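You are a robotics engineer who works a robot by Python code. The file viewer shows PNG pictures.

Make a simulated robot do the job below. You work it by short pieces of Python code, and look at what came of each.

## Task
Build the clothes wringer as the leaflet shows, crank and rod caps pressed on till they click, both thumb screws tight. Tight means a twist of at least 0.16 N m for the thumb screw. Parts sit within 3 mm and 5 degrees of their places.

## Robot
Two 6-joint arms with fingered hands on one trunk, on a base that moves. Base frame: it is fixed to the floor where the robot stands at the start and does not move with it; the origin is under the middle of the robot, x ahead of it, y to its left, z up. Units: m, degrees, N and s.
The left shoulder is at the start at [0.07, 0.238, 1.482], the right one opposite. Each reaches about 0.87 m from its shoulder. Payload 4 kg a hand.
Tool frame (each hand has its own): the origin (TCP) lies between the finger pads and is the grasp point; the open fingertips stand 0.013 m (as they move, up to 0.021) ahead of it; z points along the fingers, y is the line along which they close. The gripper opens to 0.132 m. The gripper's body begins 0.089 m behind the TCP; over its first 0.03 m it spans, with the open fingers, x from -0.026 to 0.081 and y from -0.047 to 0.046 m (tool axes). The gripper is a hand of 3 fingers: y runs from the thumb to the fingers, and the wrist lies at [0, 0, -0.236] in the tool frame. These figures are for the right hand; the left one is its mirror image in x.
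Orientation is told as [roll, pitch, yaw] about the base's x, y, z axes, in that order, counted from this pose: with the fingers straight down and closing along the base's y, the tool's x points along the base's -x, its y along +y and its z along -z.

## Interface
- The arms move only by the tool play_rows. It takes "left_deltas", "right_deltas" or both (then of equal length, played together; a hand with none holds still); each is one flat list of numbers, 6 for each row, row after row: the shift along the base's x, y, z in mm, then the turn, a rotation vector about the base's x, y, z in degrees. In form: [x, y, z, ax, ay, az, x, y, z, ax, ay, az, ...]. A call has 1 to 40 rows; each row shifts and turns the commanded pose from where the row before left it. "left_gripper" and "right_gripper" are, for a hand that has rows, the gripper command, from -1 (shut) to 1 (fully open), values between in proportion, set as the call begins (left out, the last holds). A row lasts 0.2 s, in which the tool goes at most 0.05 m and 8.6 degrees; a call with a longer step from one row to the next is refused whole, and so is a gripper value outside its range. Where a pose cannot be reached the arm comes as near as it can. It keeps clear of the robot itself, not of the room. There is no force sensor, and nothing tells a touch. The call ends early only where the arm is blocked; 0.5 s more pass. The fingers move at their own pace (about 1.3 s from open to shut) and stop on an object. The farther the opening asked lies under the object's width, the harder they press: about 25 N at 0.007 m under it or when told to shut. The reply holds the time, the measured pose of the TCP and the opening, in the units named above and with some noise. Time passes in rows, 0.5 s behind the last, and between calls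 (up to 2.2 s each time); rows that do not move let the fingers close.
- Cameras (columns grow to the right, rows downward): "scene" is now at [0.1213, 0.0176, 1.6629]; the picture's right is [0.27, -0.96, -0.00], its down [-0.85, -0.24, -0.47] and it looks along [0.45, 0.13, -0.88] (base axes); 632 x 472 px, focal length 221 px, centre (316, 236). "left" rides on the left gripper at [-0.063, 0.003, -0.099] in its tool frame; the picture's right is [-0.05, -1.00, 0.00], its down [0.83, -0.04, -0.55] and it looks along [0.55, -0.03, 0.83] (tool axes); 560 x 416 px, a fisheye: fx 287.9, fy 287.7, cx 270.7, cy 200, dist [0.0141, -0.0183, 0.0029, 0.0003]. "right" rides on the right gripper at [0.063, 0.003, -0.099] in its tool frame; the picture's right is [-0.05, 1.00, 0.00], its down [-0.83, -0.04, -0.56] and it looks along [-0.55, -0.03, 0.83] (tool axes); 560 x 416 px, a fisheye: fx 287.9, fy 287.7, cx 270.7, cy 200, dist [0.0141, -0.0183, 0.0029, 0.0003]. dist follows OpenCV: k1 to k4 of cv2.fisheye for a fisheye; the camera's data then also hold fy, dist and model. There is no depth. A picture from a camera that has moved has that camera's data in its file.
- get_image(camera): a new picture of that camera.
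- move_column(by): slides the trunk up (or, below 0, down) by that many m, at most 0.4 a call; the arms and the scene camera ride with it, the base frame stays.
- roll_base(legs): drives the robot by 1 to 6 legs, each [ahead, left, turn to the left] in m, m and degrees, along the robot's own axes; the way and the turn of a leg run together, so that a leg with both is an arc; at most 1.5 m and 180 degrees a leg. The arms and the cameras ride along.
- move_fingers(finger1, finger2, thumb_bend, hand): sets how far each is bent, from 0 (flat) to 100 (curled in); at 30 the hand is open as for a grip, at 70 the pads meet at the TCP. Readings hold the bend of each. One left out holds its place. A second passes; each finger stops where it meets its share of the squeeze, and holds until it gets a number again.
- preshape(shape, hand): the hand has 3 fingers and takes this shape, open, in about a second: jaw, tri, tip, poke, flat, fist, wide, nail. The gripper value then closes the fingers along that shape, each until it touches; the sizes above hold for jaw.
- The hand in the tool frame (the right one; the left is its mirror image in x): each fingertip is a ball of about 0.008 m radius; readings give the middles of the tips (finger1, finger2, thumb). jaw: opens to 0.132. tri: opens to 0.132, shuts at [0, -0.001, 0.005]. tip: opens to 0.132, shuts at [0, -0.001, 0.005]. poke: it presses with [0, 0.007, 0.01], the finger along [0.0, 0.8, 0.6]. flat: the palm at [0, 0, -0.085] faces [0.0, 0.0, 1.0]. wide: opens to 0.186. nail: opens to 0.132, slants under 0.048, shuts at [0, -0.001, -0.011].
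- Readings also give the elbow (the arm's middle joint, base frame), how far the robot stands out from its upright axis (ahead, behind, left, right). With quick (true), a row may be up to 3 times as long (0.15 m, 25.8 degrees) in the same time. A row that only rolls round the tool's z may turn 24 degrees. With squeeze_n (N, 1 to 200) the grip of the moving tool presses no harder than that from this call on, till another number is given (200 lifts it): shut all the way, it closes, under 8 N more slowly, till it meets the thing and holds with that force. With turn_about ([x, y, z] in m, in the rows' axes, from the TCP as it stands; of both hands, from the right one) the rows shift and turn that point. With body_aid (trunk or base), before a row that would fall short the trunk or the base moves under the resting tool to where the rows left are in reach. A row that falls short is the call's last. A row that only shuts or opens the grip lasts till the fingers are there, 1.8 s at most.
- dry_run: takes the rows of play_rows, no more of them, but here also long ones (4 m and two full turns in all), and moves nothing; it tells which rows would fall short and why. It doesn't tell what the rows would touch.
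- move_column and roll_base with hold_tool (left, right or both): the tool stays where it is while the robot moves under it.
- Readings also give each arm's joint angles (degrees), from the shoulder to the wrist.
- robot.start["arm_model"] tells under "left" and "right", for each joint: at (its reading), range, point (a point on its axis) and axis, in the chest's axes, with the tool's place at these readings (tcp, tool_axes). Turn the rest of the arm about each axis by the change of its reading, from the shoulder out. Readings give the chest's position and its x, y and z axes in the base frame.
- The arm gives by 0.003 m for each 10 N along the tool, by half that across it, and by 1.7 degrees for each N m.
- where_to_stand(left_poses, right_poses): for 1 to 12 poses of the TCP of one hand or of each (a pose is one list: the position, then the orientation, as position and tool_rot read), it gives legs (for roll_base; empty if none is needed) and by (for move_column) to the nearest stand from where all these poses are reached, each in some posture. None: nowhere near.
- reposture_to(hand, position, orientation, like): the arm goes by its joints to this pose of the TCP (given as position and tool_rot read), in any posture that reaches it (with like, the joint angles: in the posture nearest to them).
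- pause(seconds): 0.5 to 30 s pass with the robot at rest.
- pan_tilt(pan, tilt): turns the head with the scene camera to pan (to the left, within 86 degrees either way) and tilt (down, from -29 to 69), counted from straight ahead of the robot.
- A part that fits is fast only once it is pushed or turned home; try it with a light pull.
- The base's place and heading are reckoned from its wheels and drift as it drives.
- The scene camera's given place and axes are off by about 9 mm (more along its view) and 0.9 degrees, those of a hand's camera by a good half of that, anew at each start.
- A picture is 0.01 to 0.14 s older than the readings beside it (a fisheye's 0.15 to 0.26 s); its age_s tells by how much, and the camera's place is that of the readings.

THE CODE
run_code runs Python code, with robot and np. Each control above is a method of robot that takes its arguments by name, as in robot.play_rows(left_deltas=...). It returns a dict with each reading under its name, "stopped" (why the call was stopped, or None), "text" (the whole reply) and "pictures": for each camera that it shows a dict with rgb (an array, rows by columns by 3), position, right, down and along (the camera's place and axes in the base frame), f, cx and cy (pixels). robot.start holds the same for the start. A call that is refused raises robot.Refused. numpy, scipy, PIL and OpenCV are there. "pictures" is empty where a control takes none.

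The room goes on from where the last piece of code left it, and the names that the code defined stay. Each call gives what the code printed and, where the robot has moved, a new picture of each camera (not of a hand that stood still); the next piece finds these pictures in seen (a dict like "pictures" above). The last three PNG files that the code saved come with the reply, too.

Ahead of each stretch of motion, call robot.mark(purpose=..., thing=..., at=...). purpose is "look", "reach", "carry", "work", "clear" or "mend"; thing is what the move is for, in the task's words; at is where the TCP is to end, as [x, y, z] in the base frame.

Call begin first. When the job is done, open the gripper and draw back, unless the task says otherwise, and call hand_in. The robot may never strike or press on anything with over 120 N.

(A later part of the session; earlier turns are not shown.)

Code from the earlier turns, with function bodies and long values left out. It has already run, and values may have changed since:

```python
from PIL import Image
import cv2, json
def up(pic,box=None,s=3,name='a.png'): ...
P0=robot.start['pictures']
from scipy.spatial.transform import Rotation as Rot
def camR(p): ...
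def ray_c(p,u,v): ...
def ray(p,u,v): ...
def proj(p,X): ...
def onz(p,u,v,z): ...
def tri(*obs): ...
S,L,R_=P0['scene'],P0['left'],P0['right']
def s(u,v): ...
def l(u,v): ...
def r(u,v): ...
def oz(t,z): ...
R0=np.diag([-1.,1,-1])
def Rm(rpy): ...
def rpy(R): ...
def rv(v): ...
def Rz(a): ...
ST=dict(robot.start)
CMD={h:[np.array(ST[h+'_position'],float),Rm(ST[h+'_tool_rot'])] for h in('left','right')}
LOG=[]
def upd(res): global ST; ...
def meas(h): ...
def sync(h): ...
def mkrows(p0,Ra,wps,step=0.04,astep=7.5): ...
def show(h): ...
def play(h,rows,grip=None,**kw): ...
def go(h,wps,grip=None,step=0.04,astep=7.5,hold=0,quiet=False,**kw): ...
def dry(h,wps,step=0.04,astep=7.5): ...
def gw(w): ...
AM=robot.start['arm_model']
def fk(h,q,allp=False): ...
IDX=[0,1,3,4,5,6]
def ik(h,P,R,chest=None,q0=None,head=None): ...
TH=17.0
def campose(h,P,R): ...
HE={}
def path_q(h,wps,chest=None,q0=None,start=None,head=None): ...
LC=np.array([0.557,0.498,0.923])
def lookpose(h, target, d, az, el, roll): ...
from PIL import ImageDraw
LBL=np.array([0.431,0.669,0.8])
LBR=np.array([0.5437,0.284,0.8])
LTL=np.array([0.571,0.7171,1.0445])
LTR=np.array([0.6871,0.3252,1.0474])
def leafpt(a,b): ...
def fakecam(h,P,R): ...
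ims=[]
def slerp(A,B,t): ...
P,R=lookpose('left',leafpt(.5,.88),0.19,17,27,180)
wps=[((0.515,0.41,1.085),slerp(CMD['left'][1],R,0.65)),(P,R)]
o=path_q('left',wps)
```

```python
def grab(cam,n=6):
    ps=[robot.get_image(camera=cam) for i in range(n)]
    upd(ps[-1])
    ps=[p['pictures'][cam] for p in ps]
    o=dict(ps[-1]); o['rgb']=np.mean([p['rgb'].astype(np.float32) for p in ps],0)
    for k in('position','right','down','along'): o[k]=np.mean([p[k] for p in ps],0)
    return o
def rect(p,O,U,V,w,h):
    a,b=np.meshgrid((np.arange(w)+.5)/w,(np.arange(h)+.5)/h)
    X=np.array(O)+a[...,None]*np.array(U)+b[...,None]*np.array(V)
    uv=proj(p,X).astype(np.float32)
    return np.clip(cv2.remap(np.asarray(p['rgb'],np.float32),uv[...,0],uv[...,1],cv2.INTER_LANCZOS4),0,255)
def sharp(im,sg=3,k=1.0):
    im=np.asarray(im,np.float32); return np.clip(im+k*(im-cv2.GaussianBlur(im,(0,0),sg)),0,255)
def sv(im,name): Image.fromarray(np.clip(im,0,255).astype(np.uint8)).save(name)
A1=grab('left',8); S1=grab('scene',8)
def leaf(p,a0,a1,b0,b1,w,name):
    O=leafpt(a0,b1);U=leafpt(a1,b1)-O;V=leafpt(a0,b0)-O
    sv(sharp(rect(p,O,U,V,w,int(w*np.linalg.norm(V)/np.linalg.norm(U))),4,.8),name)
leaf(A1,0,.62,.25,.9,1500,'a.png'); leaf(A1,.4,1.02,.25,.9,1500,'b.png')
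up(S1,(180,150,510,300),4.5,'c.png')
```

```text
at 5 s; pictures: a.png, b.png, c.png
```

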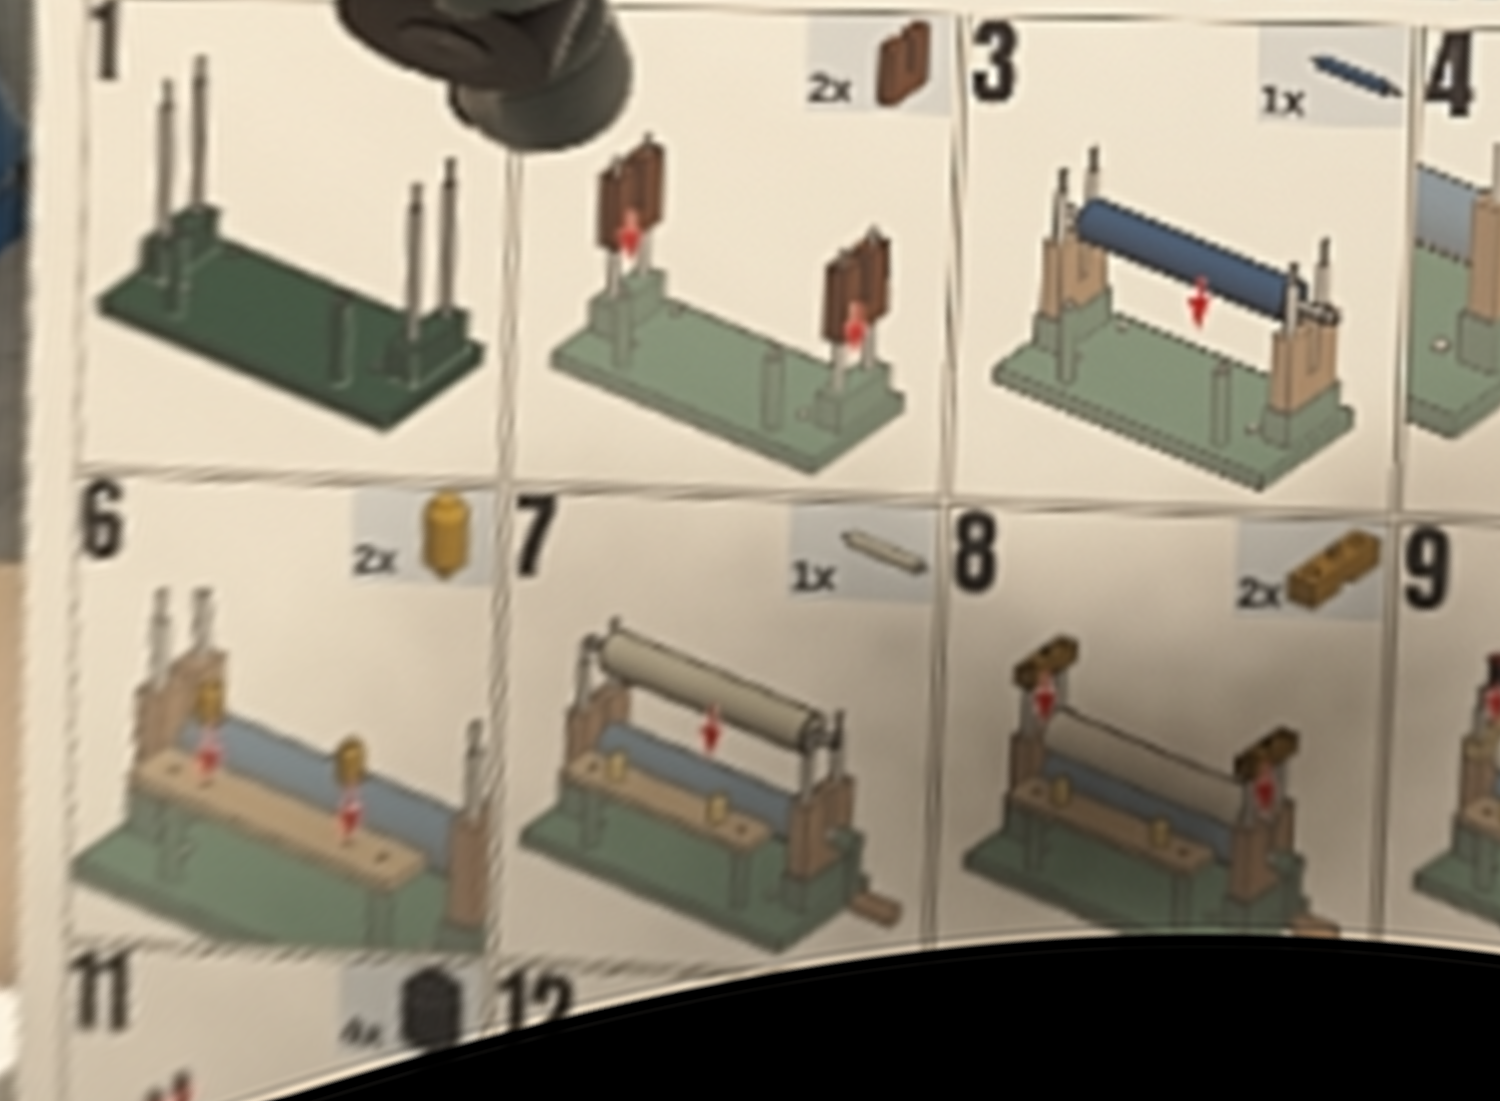

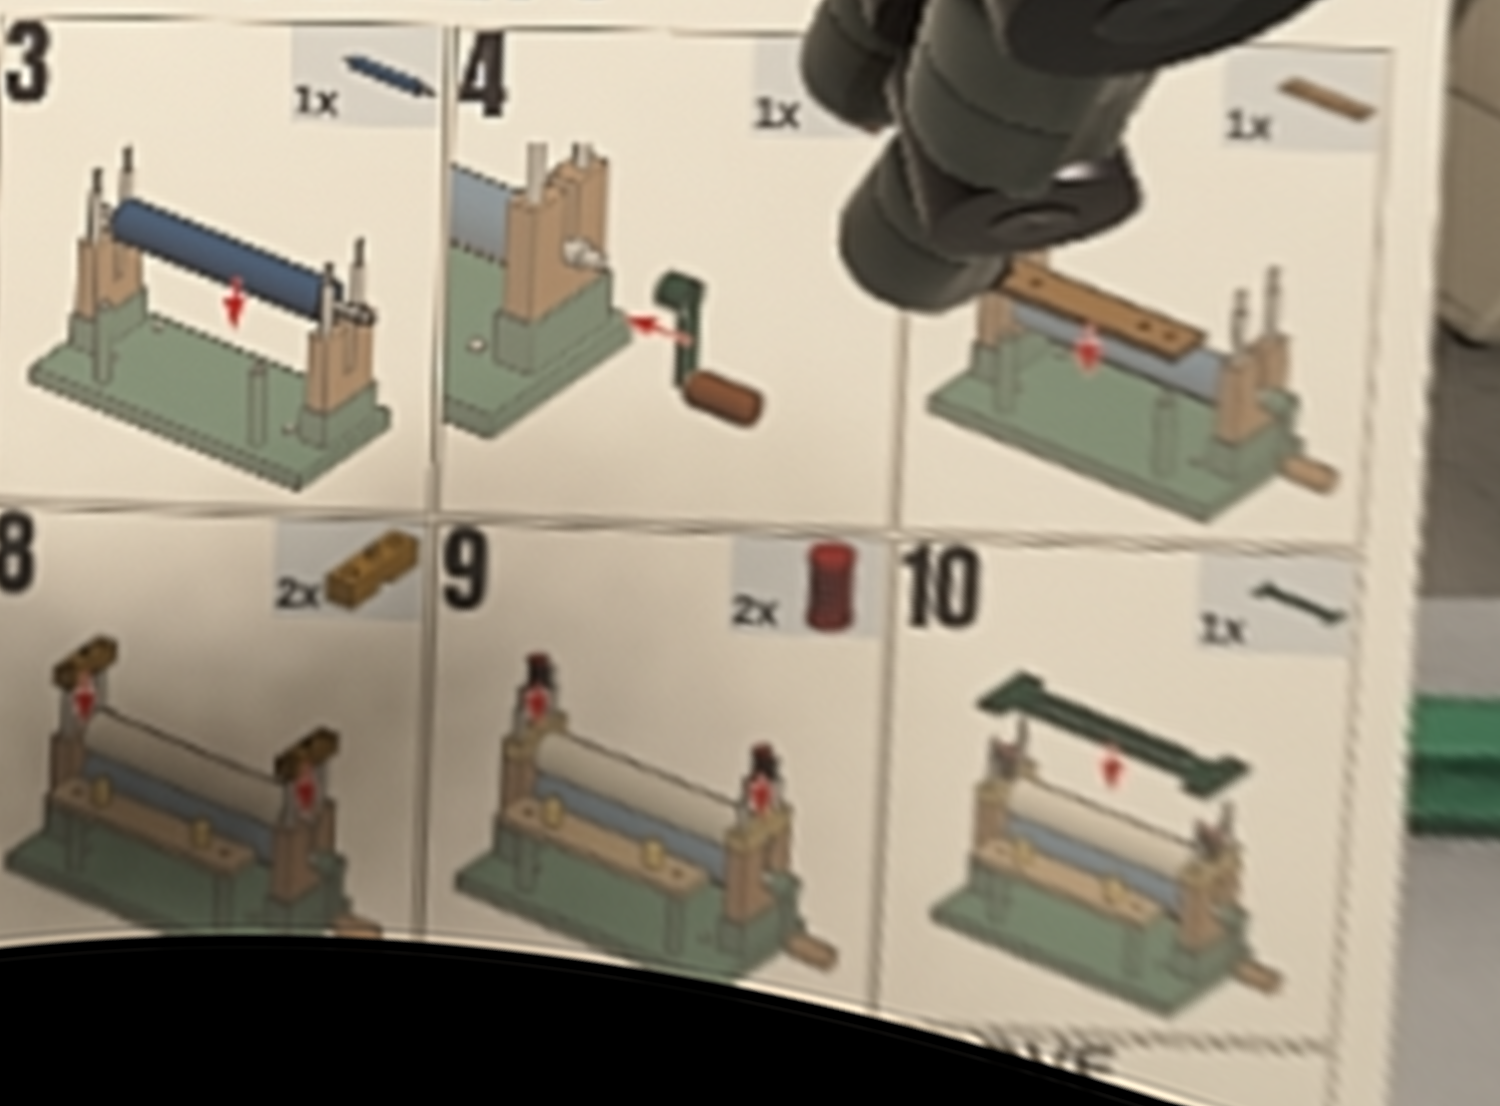

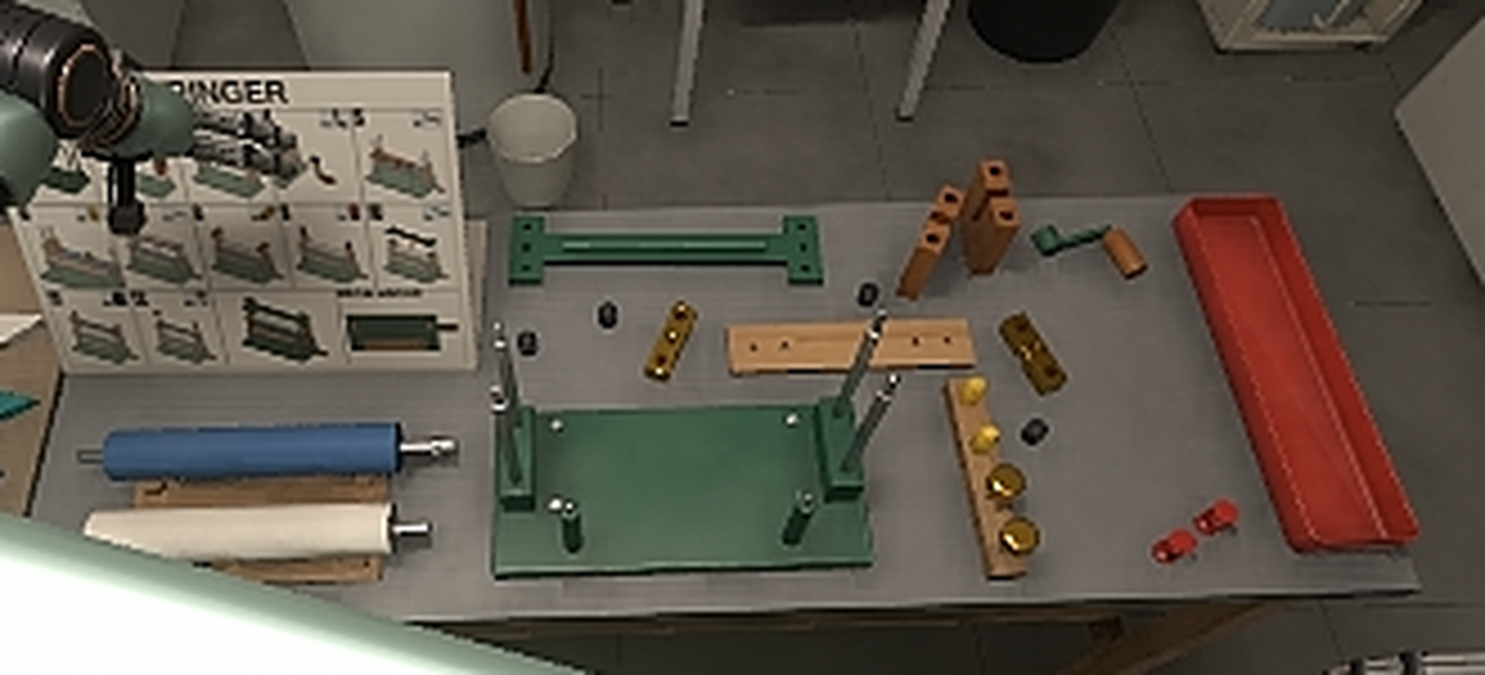

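```python
P,R=lookpose('left',leafpt(.53,.36),0.16,17,38,180)
wps=[(P,R)]
o=path_q('left',wps); print(P,[e for q,e in o],o[-1])
nrm=np.cross(LBR-LBL,LTL-LBL); nrm/=np.linalg.norm(nrm); print(nrm,(P-LBL)@nrm)
if max(e for q,e in o)<1:
    robot.mark(purpose='look',thing='leaflet',at=list(map(float,P)))
    res=go('left',wps)
A2=grab('left',8)
leaf(A2,0,.6,-.02,.62,1500,'a.png'); leaf(A2,.4,1.02,-.02,.62,1500,'b.png')
```

```text
[0.5067 0.4711 0.9115] [0.0, 0.0, 0.0, 0.0] (array([  6.8,  28.5,   0. ,  73.2,  25.4, -63.9, -83.1]), 0.0)
[-0.8212 -0.2404  0.5175] 0.04307998873215086
left pos [0.5086 0.4746 0.9128] rot [-1.3, 17.9, -166.4] err mm [1.9 3.5 1.3] deg [ 0.2  0.4 -0.2] w 0.132 bend [30.0, 30.0, 30.0] q [6.9, 29.2, 0.0, 73.3, 26.0, -64.4, -83.3] t 6.9
at 7 s; pictures: scene, left, a.png, b.png
```

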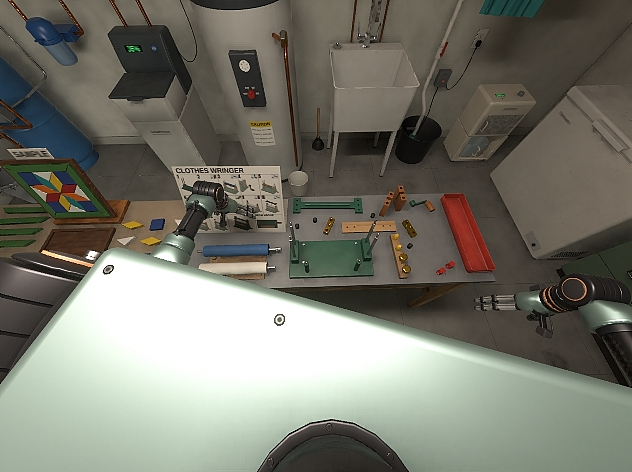

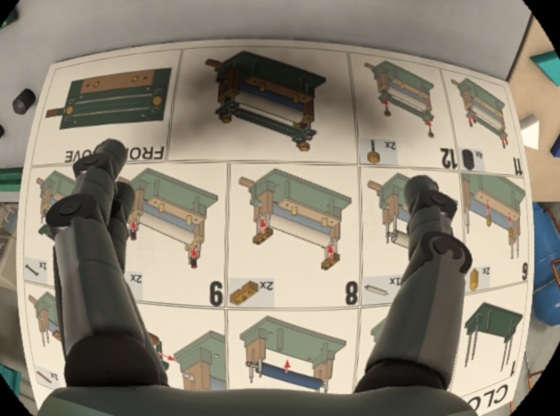

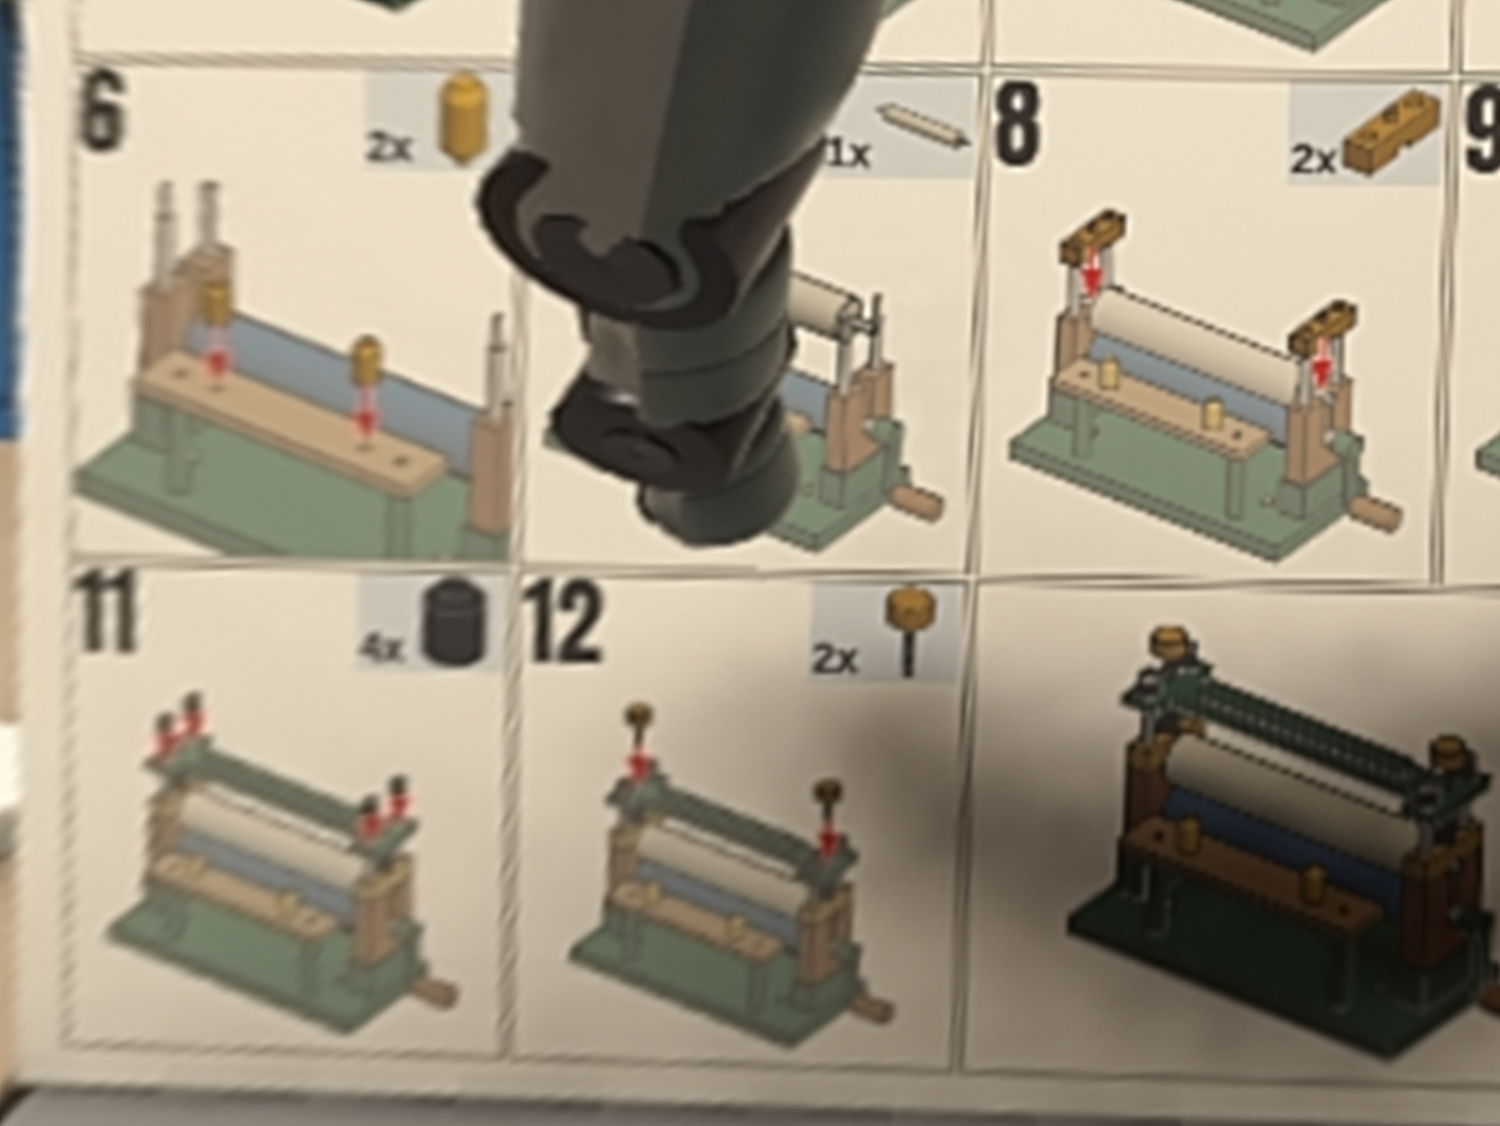

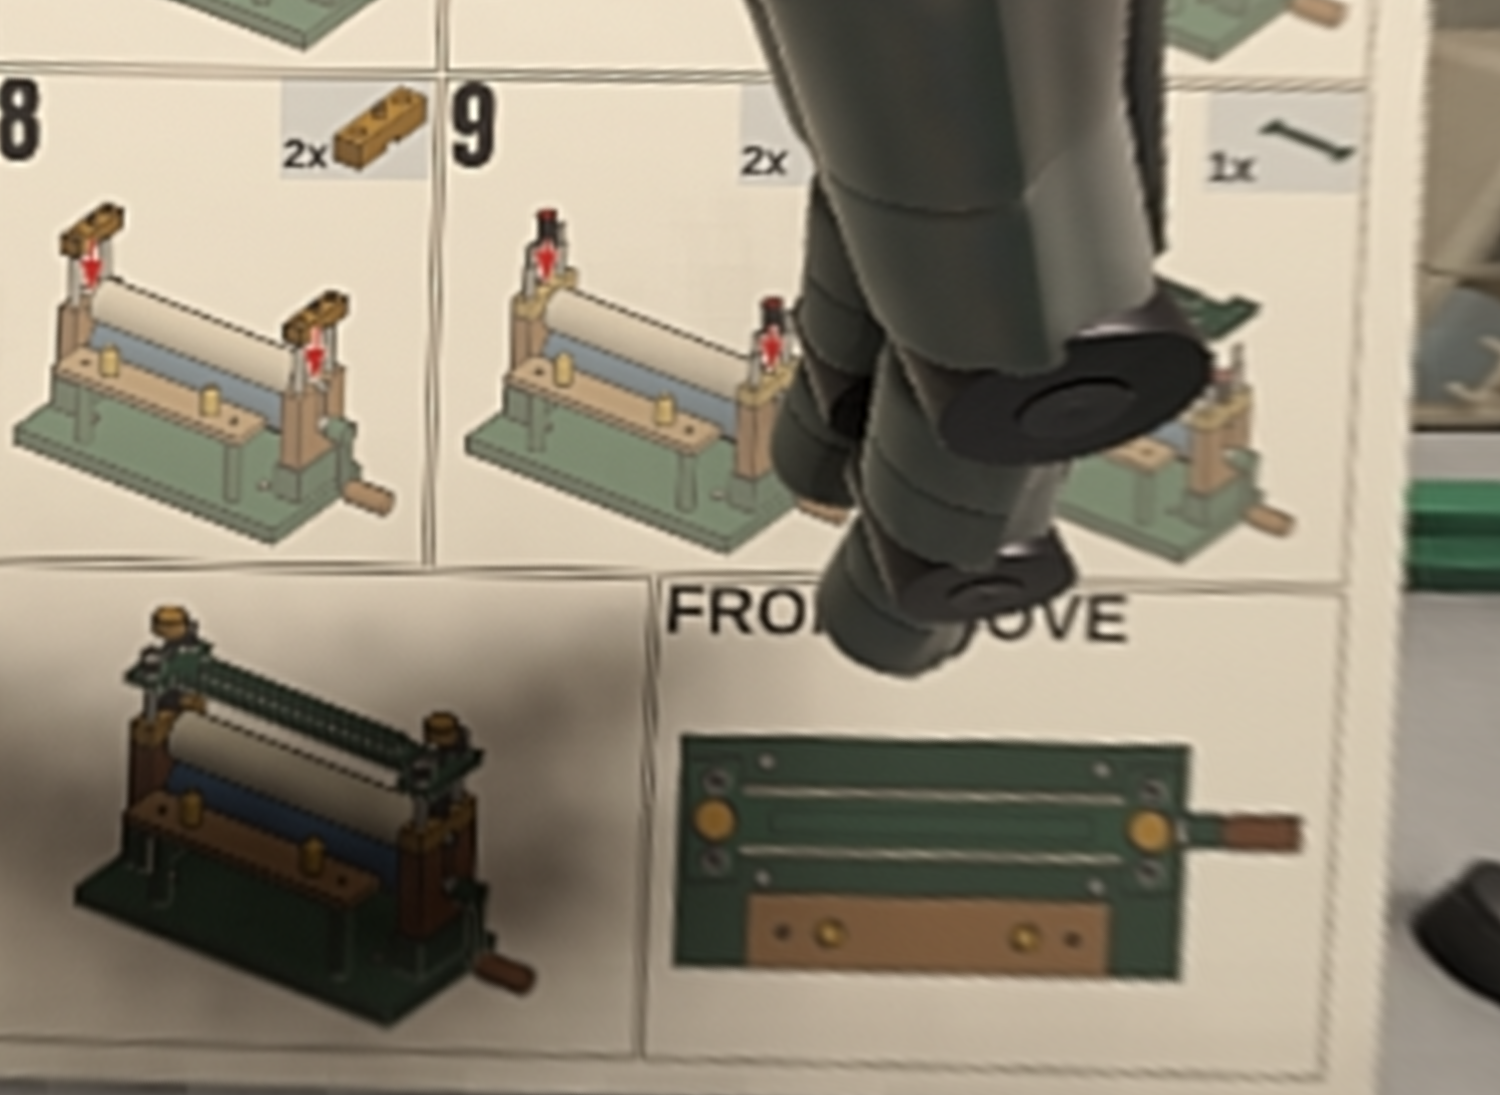

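```python
leaf(A1,.38,.82,.58,.88,1500,'a.png')
im=np.hstack([cv2.resize(np.asarray(L['rgb'])[140:230,190:280],None,fx=8,fy=8,interpolation=cv2.INTER_LANCZOS4),cv2.resize(np.asarray(L['rgb'])[10:100,330:420],None,fx=8,fy=8,interpolation=cv2.INTER_LANCZOS4)])
sv(im,'b.png')
im=np.hstack([cv2.resize(np.asarray(R_['rgb'])[190:280,290:380],None,fx=8,fy=8,interpolation=cv2.INTER_LANCZOS4),cv2.resize(np.asarray(R_['rgb'])[265:355,335:425],None,fx=8,fy=8,interpolation=cv2.INTER_LANCZOS4)])
sv(im,'c.png')
```

```text
at 7 s; pictures: a.png, b.png, c.png
```

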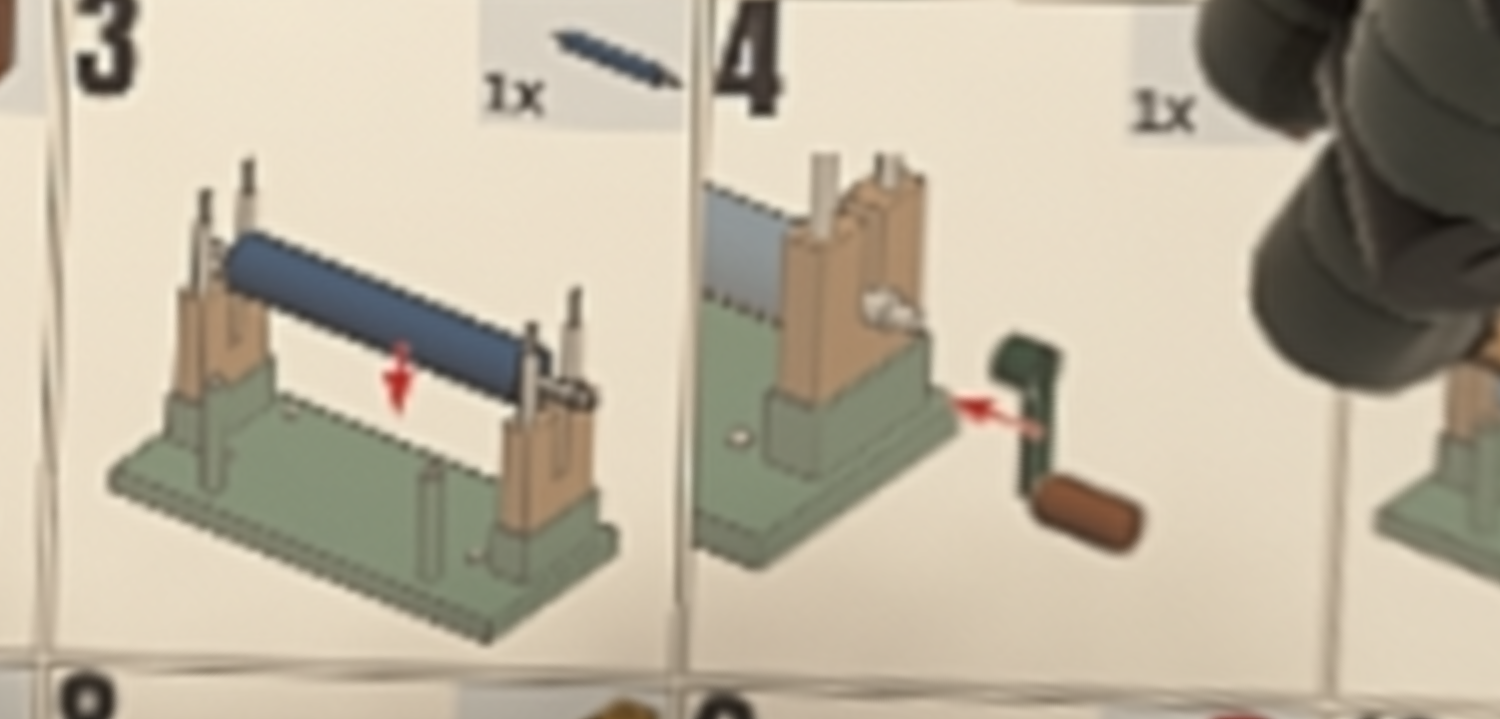

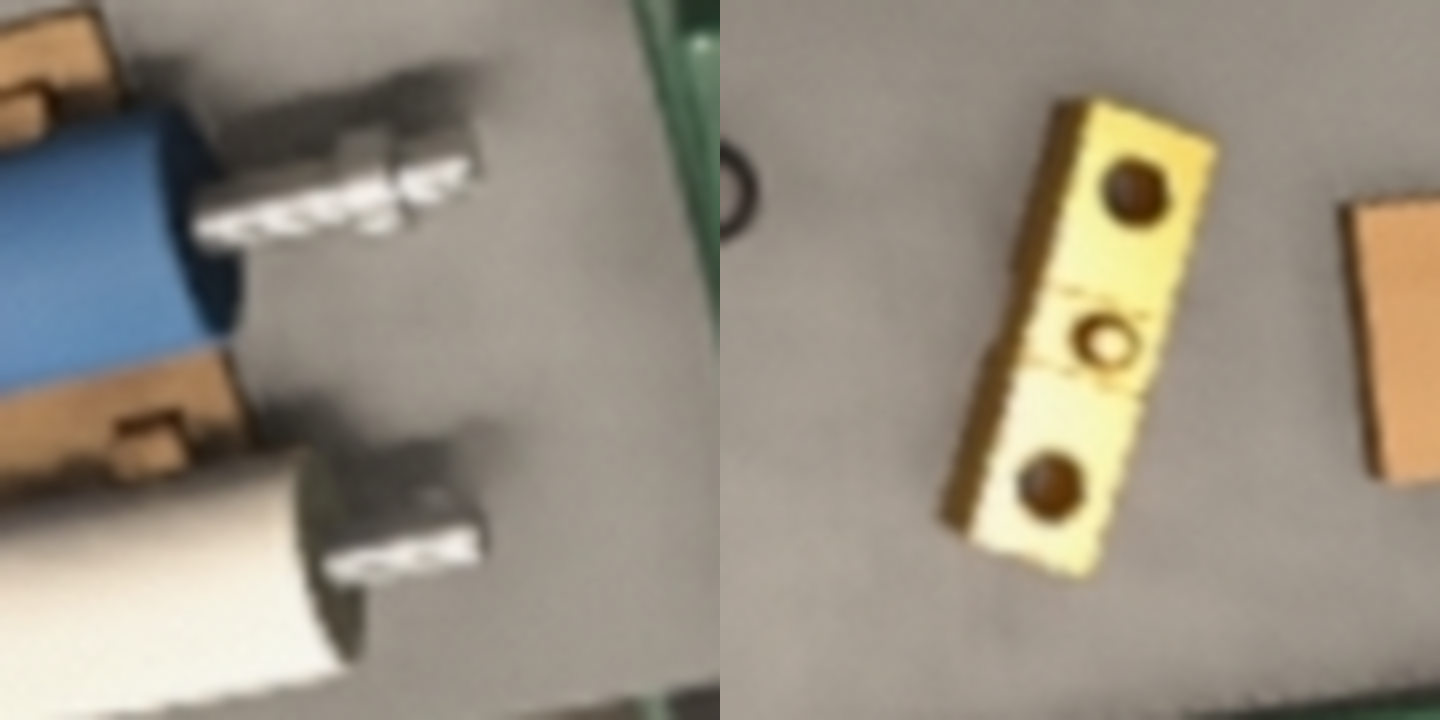

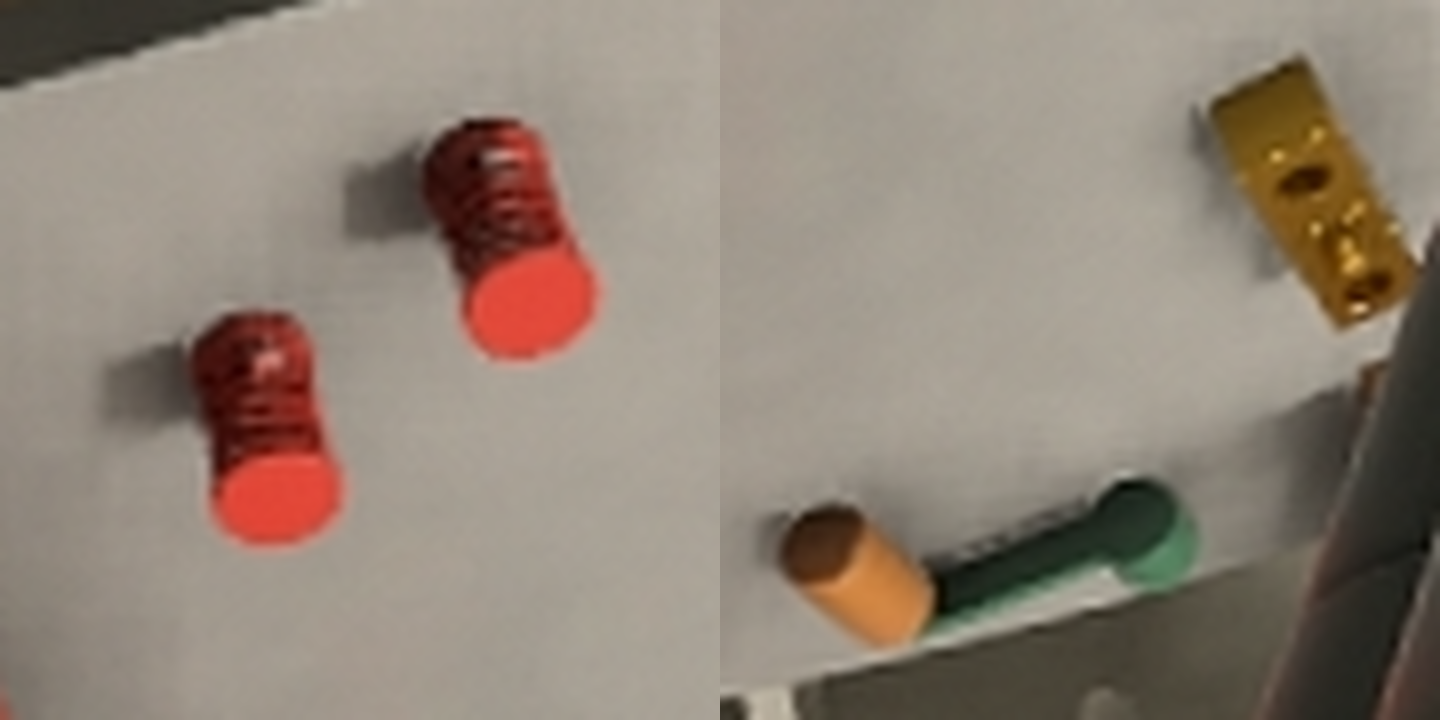

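```python
def s1(u,v): return (S1,180+(u+.5)/4.5-.5,150+(v+.5)/4.5-.5)
ZT=0.80
for nm,(a,b) in dict(basefront=((494,573),(872,563)),baseback=((536,408),(820,402)),tablefront=((420,622),(1416,590)),tableback=((490,211),(1180,197))).items():
    A=oz(s1(*a),ZT);B=oz(s1(*b),ZT); print(nm,A,B,np.degrees(np.arctan2((B-A)[0],-(B-A)[1])))
O0=np.array([0.4925,0.068,0]); 
def T(X): return Rz(-TH)@(np.array(X)-O0)
pts=dict(cheekA_bot=(908,296,0),cheekB_bot=(982,272,0),crank_hub=(1046,240,.01),crank_handle=(1125,252,.01),brassL=(671,341,.015),brassR=(1032,353,.015),board=(850,345,.008),
 cap1=(528,343,.008),cap2=(608,315,.008),cap3=(868,293,.008),cap4=(1034,431,.008),peg1=(974,390,.035),peg2=(986,437,.035),scr1=(1006,481,.06),scr2=(1020,536,.06),spr1=(1172,546,.015),spr2=(1216,517,.015),
 barL=(526,250,.01),barR=(803,249,.01),blueL=(106,455,.03),blueR=(400,448,.03),whiteL=(86,536,.03),whiteR=(392,528,.03),postL=(573,548,.012),postR=(792,542,.012),tableFR=(1416,590,0),tableBR=(1180,197,0),tableFL=(420,622,0),scrapBL=(1176,215,.03),scrapFL=(1295,550,.03))
for k,(u,v,h_) in pts.items():
    X=oz(s1(u,v),ZT+h_); print(k,X,T(X))
print(T([0,0,0]))
up(S1,(360,175,450,245),14,'a.png')
```

```text
basefront [0.3504 0.1966 0.8   ] [ 0.4521 -0.1265  0.8   ] 17.477625350429115
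baseback [0.5176 0.2115 0.8   ] [ 0.5995 -0.0522  0.8   ] 17.266485779760675
tablefront [0.291  0.2442 0.8   ] [ 0.5595 -0.5934  0.8   ] 17.77236399239722
tableback [0.731  0.3332 0.8   ] [ 0.9553 -0.3842  0.8   ] 17.358613719736212
cheekA_bot [ 0.7456 -0.1172  0.8   ] [ 0.1879 -0.2511  0.8   ]
cheekB_bot [ 0.7966 -0.1873  0.8   ] [ 0.2162 -0.333   0.8   ]
crank_hub [ 0.8481 -0.2452  0.81  ] [ 0.2485 -0.4035  0.81  ]
crank_handle [ 0.8551 -0.3257  0.81  ] [ 0.2316 -0.4825  0.81  ]
brassL [0.6177 0.1028 0.815 ] [ 0.1299 -0.0033  0.815 ]
brassR [ 0.7016 -0.2412  0.815 ] [ 0.1095 -0.3569  0.815 ]
board [ 0.6661 -0.0687  0.808 ] [ 0.1261 -0.1815  0.808 ]
cap1 [0.5806 0.2398 0.808 ] [0.1345 0.1385 0.808 ]
cap2 [0.6339 0.1723 0.808 ] [0.1657 0.0584 0.808 ]
cap3 [ 0.7323 -0.0761  0.808 ] [ 0.1872 -0.2079  0.808 ]
cap4 [ 0.6202 -0.2525  0.808 ] [ 0.0284 -0.3439  0.808 ]
peg1 [ 0.6323 -0.1861  0.835 ] [ 0.0594 -0.2839  0.835 ]
peg2 [ 0.5862 -0.2022  0.835 ] [ 0.0106 -0.2858  0.835 ]
scr1 [ 0.5343 -0.2167  0.86  ] [-0.0432 -0.2845  0.86  ]
scr2 [ 0.4868 -0.2329  0.86  ] [-0.0934 -0.2861  0.86  ]
spr1 [ 0.535  -0.3778  0.815 ] [-0.0897 -0.4387  0.815 ]
spr2 [ 0.574  -0.4153  0.815 ] [-0.0633 -0.486   0.815 ]
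barL [0.6861 0.2765 0.81  ] [0.2461 0.1428 0.81  ]
barR [ 0.7667 -0.0017  0.81  ] [ 0.2418 -0.1468  0.81  ]
blueL [0.3503 0.5679 0.83  ] [0.0101 0.5196 0.83  ]
blueR [0.4305 0.3121 0.83  ] [0.0121 0.2515 0.83  ]
whiteL [0.2759 0.5457 0.83  ] [-0.0675  0.5202  0.83  ]
whiteR [0.3564 0.2902 0.83  ] [-0.0652  0.2523  0.83  ]
postL [0.3882 0.1339 0.812 ] [-0.0805  0.0935  0.812 ]
postR [ 0.4472 -0.0526  0.812 ] [-0.0786 -0.1021  0.812 ]
tableFR [ 0.5595 -0.5934  0.8   ] [-0.1293 -0.6521  0.8   ]
tableBR [ 0.9553 -0.3842  0.8   ] [ 0.3103 -0.5678  0.8   ]
tableFL [0.291  0.2442 0.8   ] [-0.1412  0.2274  0.8   ]
scrapBL [ 0.9007 -0.3667  0.83  ] [ 0.2633 -0.535   0.83  ]
scrapFL [ 0.5532 -0.4739  0.83  ] [-0.1003 -0.536   0.83  ]
[-0.4909  0.079   0.    ]
at 7 s; pictures: a.png
```

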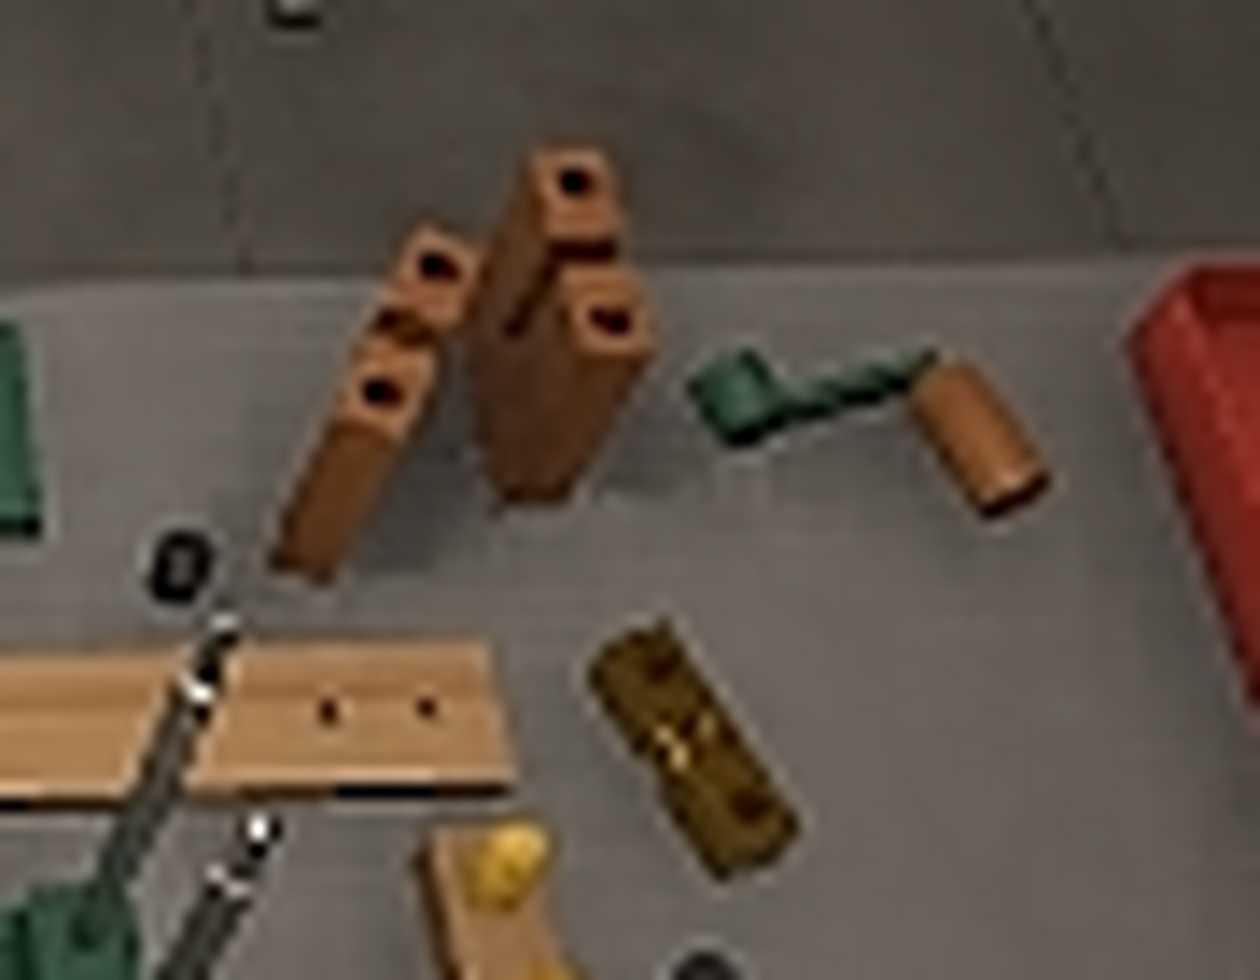

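```python
print(ST['stands out'])
for z in (0.1,0.2,0.3):
    print(z,[np.round(oz(r(u,v),z)[:2],3) for u,v in ((890,15),(960,15),(1050,40),(1150,57),(1200,40),(1215,5))],[np.round(oz(l(u,v),z)[:2],3) for u,v in ((680,572),(700,597),(740,604),(880,595),(910,560),(920,522))])
print('leg foot',T(oz(r(632,247),0)),T(oz(r(1275,105),0)))
for z in(0.15,0.25,0.35): print('shelf edge',z,T(oz(r(650,365),z)),T(oz(r(1380,182),z)))
print('table edge',T(oz(r(468,577),.8)),T(oz(r(1390,318),.8)),T(oz(l(320,625),.8)),T(oz(l(750,558),.8)))
m=AM['right']['point']; print(np.linalg.norm(np.array(m[3])-m[1]),np.linalg.norm(np.array(m[5])-m[3]))
# inward reach of the right hand, fingers down
def best_ik(h,P,R,chest,head=0):
    sg=1 if h=='left' else -1
    b=None
    for q0 in ([20,10,0,70,0,-80,0],[20,10,0,70,0,-80,90],[20,10,0,70,0,-80,-90],[-10,50,0,90,40,-70,0]):
        q,e=ik(h,P,R,chest,np.array(q0,float),head)
        if b is None or e<b[1]: b=(q,e)
        if e<.3: break
    return b
for dzs in (0.66,0.55,0.45,0.38):
    print('shoulder above TCP',dzs)
    for x in (0.3,0.4,0.5,0.6,0.65):
        ok=[y for y in np.arange(-0.8,0.11,0.025) if best_ik('right',[x,y,1.48-dzs],R0,[0,0,1.48])[1]<.5]
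        print('  x',x,(round(min(ok),3),round(max(ok),3),len(ok)) if ok else None)
```

```text
[0.55, 0.235, 0.561, 0.581]
0.1 [array([ 0.21 , -0.212]), array([ 0.2  , -0.113]), array([0.218, 0.025]), array([0.212, 0.202]), array([0.163, 0.301]), array([0.096, 0.332])] [array([-0.268,  0.197]), array([-0.332,  0.153]), array([-0.347,  0.07 ]), array([-0.312, -0.221]), array([-0.218, -0.263]), array([-0.124, -0.261])]
0.2 [array([ 0.219, -0.24 ]), array([ 0.21 , -0.152]), array([ 0.226, -0.027]), array([0.221, 0.131]), array([0.177, 0.22 ]), array([0.117, 0.248])] [array([-0.186,  0.202]), array([-0.244,  0.162]), array([-0.258,  0.086]), array([-0.226, -0.178]), array([-0.14 , -0.217]), array([-0.055, -0.214])]
0.3 [array([ 0.228, -0.269]), array([ 0.22, -0.19]), array([ 0.234, -0.08 ]), array([0.23, 0.06]), array([0.191, 0.139]), array([0.137, 0.164])] [array([-0.104,  0.206]), array([-0.156,  0.171]), array([-0.168,  0.103]), array([-0.14 , -0.135]), array([-0.063, -0.17 ]), array([ 0.014, -0.168])]
leg foot [-0.1307 -0.6321  0.    ] [-0.1051  0.5708  0.    ]
shelf edge 0.15 [ 0.0055 -0.6497  0.15  ] [0.0225 0.7182 0.15  ]
shelf edge 0.25 [-0.0325 -0.6316  0.25  ] [-0.0173  0.5896  0.25  ]
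shelf edge 0.35 [-0.0706 -0.6134  0.35  ] [-0.0572  0.461   0.35  ]
table edge [-0.1657 -0.6638  0.8   ] [-0.1497 -0.1011  0.8   ] [-0.1198  0.5144  0.8   ] [-0.1295  0.1575  0.8   ]
0.3219687251892643 0.3168928683325013
shoulder above TCP 0.66
  x 0.3 (np.float64(-0.65), np.float64(-0.1), 23)
  x 0.4 (np.float64(-0.575), np.float64(-0.05), 22)
  x 0.5 (np.float64(-0.425), np.float64(-0.05), 16)
  x 0.6 None
  x 0.65 None
shoulder above TCP 0.55
  x 0.3 (np.float64(-0.725), np.float64(-0.15), 24)
  x 0.4 (np.float64(-0.675), np.float64(-0.125), 23)
  x 0.5 (np.float64(-0.575), np.float64(-0.05), 22)
  x 0.6 (np.float64(-0.375), np.float64(-0.1), 12)
  x 0.65 None
shoulder above TCP 0.45
  x 0.3 (np.float64(-0.775), np.float64(-0.2), 13)
  x 0.4 (np.float64(-0.725), np.float64(-0.15), 24)
  x 0.5 (np.float64(-0.65), np.float64(-0.1), 23)
  x 0.6 (np.float64(-0.5), np.float64(-0.025), 20)
  x 0.65 (np.float64(-0.375), np.float64(-0.1), 12)
shoulder above TCP 0.38
  x 0.3 (np.float64(-0.8), np.float64(-0.3), 5)
  x 0.4 (np.float64(-0.75), np.float64(-0.375), 16)
  x 0.5 (np.float64(-0.675), np.float64(-0.4), 12)
  x 0.6 (np.float64(-0.55), np.float64(-0.05), 21)
  x 0.65 (np.float64(-0.45), np.float64(-0.025), 18)
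at 7 s; pictures: none, as the robot has not moved
```

```python
rs=[robot.get_image(camera='right') for i in range(20)]
print(rs[0].keys()); print(rs[0]['text'])
cp=np.array([x['pictures']['right']['position'] for x in rs]); ca=np.array([x['pictures']['right']['along'] for x in rs])
print(cp.mean(0),cp.std(0),ca.mean(0),ca.std(0))
for k in ('right_position','right_tool_rot','right_joint angles','chest position','robot x, y, heading','right_fingertips','left_position','time'):
    if k in rs[0]:
        a=np.array([x[k] for x in rs]); print(k,a.mean(0),a.std(0))
```

```text
dict_keys(['stopped', 'text', 'taken', 'pictures'])
taken
[ 0.2992 -0.4913  1.083 ] [0. 0. 0.] [ 0.5524 -0.0273 -0.8331] [0. 0. 0.]
at 7 s; pictures: none, as the robot has not moved
```

```python
for x in [robot.start]+LOG:
    if 'right_position' in x:
        print({k:x[k] for k in ('time','right_position','right_tool_rot','right_joint angles','chest position','chest axes','robot x, y, heading','trunk travel left (down, up)')})
for nm,p in (('A1',A1),('A2',A2)):
    x=[x for x in LOG if 'left_position' in x][0 if nm=='A1' else -1]
    P,R=np.array(x['left_position']),Rm(x['left_tool_rot'])
    print(x['time'],R.T@(p['position']-P),np.degrees(Rot.from_matrix((R.T@camR(p))@HE['left'][1].T).as_rotvec()))
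RR=grab('right',8)
a=cv2.cvtColor(np.float32(R_['rgb']),cv2.COLOR_RGB2GRAY); b=cv2.cvtColor(RR['rgb'],cv2.COLOR_RGB2GRAY)
for box in ((300,195,380,270),(200,230,290,300)):
    print(cv2.phaseCorrelate(a[box[1]:box[3],box[0]:box[2]],b[box[1]:box[3],box[0]:box[2]]))
X=onz(R_,356,226,.83); print(proj(RR,X))
print(S['position'],S1['position'],seen['scene']['position'])
```

```text
{'time': 0.0, 'right_position': [0.3612, -0.4956, 0.9851], 'right_tool_rot': [0.1, 0.1, 0.0], 'right_joint angles': [-15.3, 56.0, 0.0, 97.3, 54.6, -78.8, -83.8], 'chest position': [0.0032, -0.0017, 1.4823], 'chest axes': [[1.0, 0.0, -0.0022], [0.0, 1.0, 0.001], [0.0022, -0.001, 1.0]], 'robot x, y, heading': [0.0015, 0.0012, 0.1], 'trunk travel left (down, up)': [-0.927, 0.013]}
{'time': 4.9, 'right_position': [0.3614, -0.4944, 0.9843], 'right_tool_rot': [0.1, 0.1, 0.0], 'right_joint angles': [-15.1, 55.9, 0.0, 97.2, 54.6, -79.0, -84.0], 'chest position': [0.0025, 0.0002, 1.4821], 'chest axes': [[1.0, 0.0, -0.0017], [0.0, 1.0, -0.0002], [0.0017, 0.0002, 1.0]], 'robot x, y, heading': [0.0015, 0.0012, 0.1], 'trunk travel left (down, up)': [-0.927, 0.013]}
{'time': 6.9, 'right_position': [0.3614, -0.4949, 0.984], 'right_tool_rot': [0.1, 0.1, 0.0], 'right_joint angles': [-15.1, 55.9, 0.0, 97.2, 54.6, -79.0, -84.0], 'chest position': [0.0019, 0.0003, 1.48], 'chest axes': [[1.0, 0.0, -0.0017], [0.0, 1.0, 0.0003], [0.0017, -0.0003, 1.0]], 'robot x, y, heading': [0.0015, 0.0012, 0.1], 'trunk travel left (down, up)': [-0.927, 0.013]}
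4.9 [-0.0649  0.003  -0.0992] [-0.045   0.1526  0.0353]
6.9 [-0.0633  0.0027 -0.1003] [ 0.0653  0.1339 -0.0356]
((-0.6407389996177386, 0.6527503747586891), 0.931692127863566)
((-0.469169538413027, 0.4897969630968717), 0.9854392078923591)
[353.5913 225.6717]
[0.1213 0.0176 1.6629] [0.1204 0.0195 1.6629] [0.1204 0.0187 1.663 ]
at 7 s; pictures: none, as the robot has not moved
```

```python
for h in('right','left'):
    P,R,pts=fk(h,np.zeros(7),True); print(h,P,R,np.array(pts),sep='\n')
    for i in IDX:
        q=np.zeros(7); q[i]=10; print(i,np.degrees(Rot.from_matrix(fk(h,q)[1]@R.T).as_rotvec())/10)
```

```text
right
[ 0.0687 -0.2371 -0.8717]
[[ 0.0001  1.      0.0022]
 [ 1.     -0.0001 -0.001 ]
 [-0.001   0.0022 -1.    ]]
[[ 0.0667 -0.1664  0.0007]
 [ 0.0667 -0.2362  0.0008]
 [ 0.0669 -0.2363 -0.0954]
 [ 0.0973 -0.2365 -0.3197]
 [ 0.0676 -0.2366 -0.4208]
 [ 0.0682 -0.2368 -0.6353]
 [ 0.0683 -0.2369 -0.6903]]
0 [-0.    -1.     0.001]
1 [-1.      0.     -0.0022]
3 [-0.    -1.     0.001]
4 [ 0.0022 -0.001  -1.    ]
5 [ 0.    -1.     0.001]
6 [ 0.0022 -0.001  -1.    ]
left
[ 0.0685  0.2381 -0.8721]
[[-0.0002  1.      0.0023]
 [ 1.      0.0002 -0.001 ]
 [-0.001   0.0023 -1.    ]]
[[ 0.0667  0.1693  0.0004]
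 [ 0.0667  0.2391  0.0004]
 [ 0.067   0.239  -0.0958]
 [ 0.0973  0.2388 -0.3201]
 [ 0.0676  0.2387 -0.4212]
 [ 0.068   0.2385 -0.6358]
 [ 0.0681  0.2384 -0.6908]]
0 [ 0.    -1.     0.001]
1 [ 1.     -0.      0.0022]
3 [-0.    -1.     0.001]
4 [-0.0022  0.0011  1.    ]
5 [ 0.    -1.     0.001]
6 [-0.0023  0.001   1.    ]
at 7 s; pictures: none, as the robot has not moved
```

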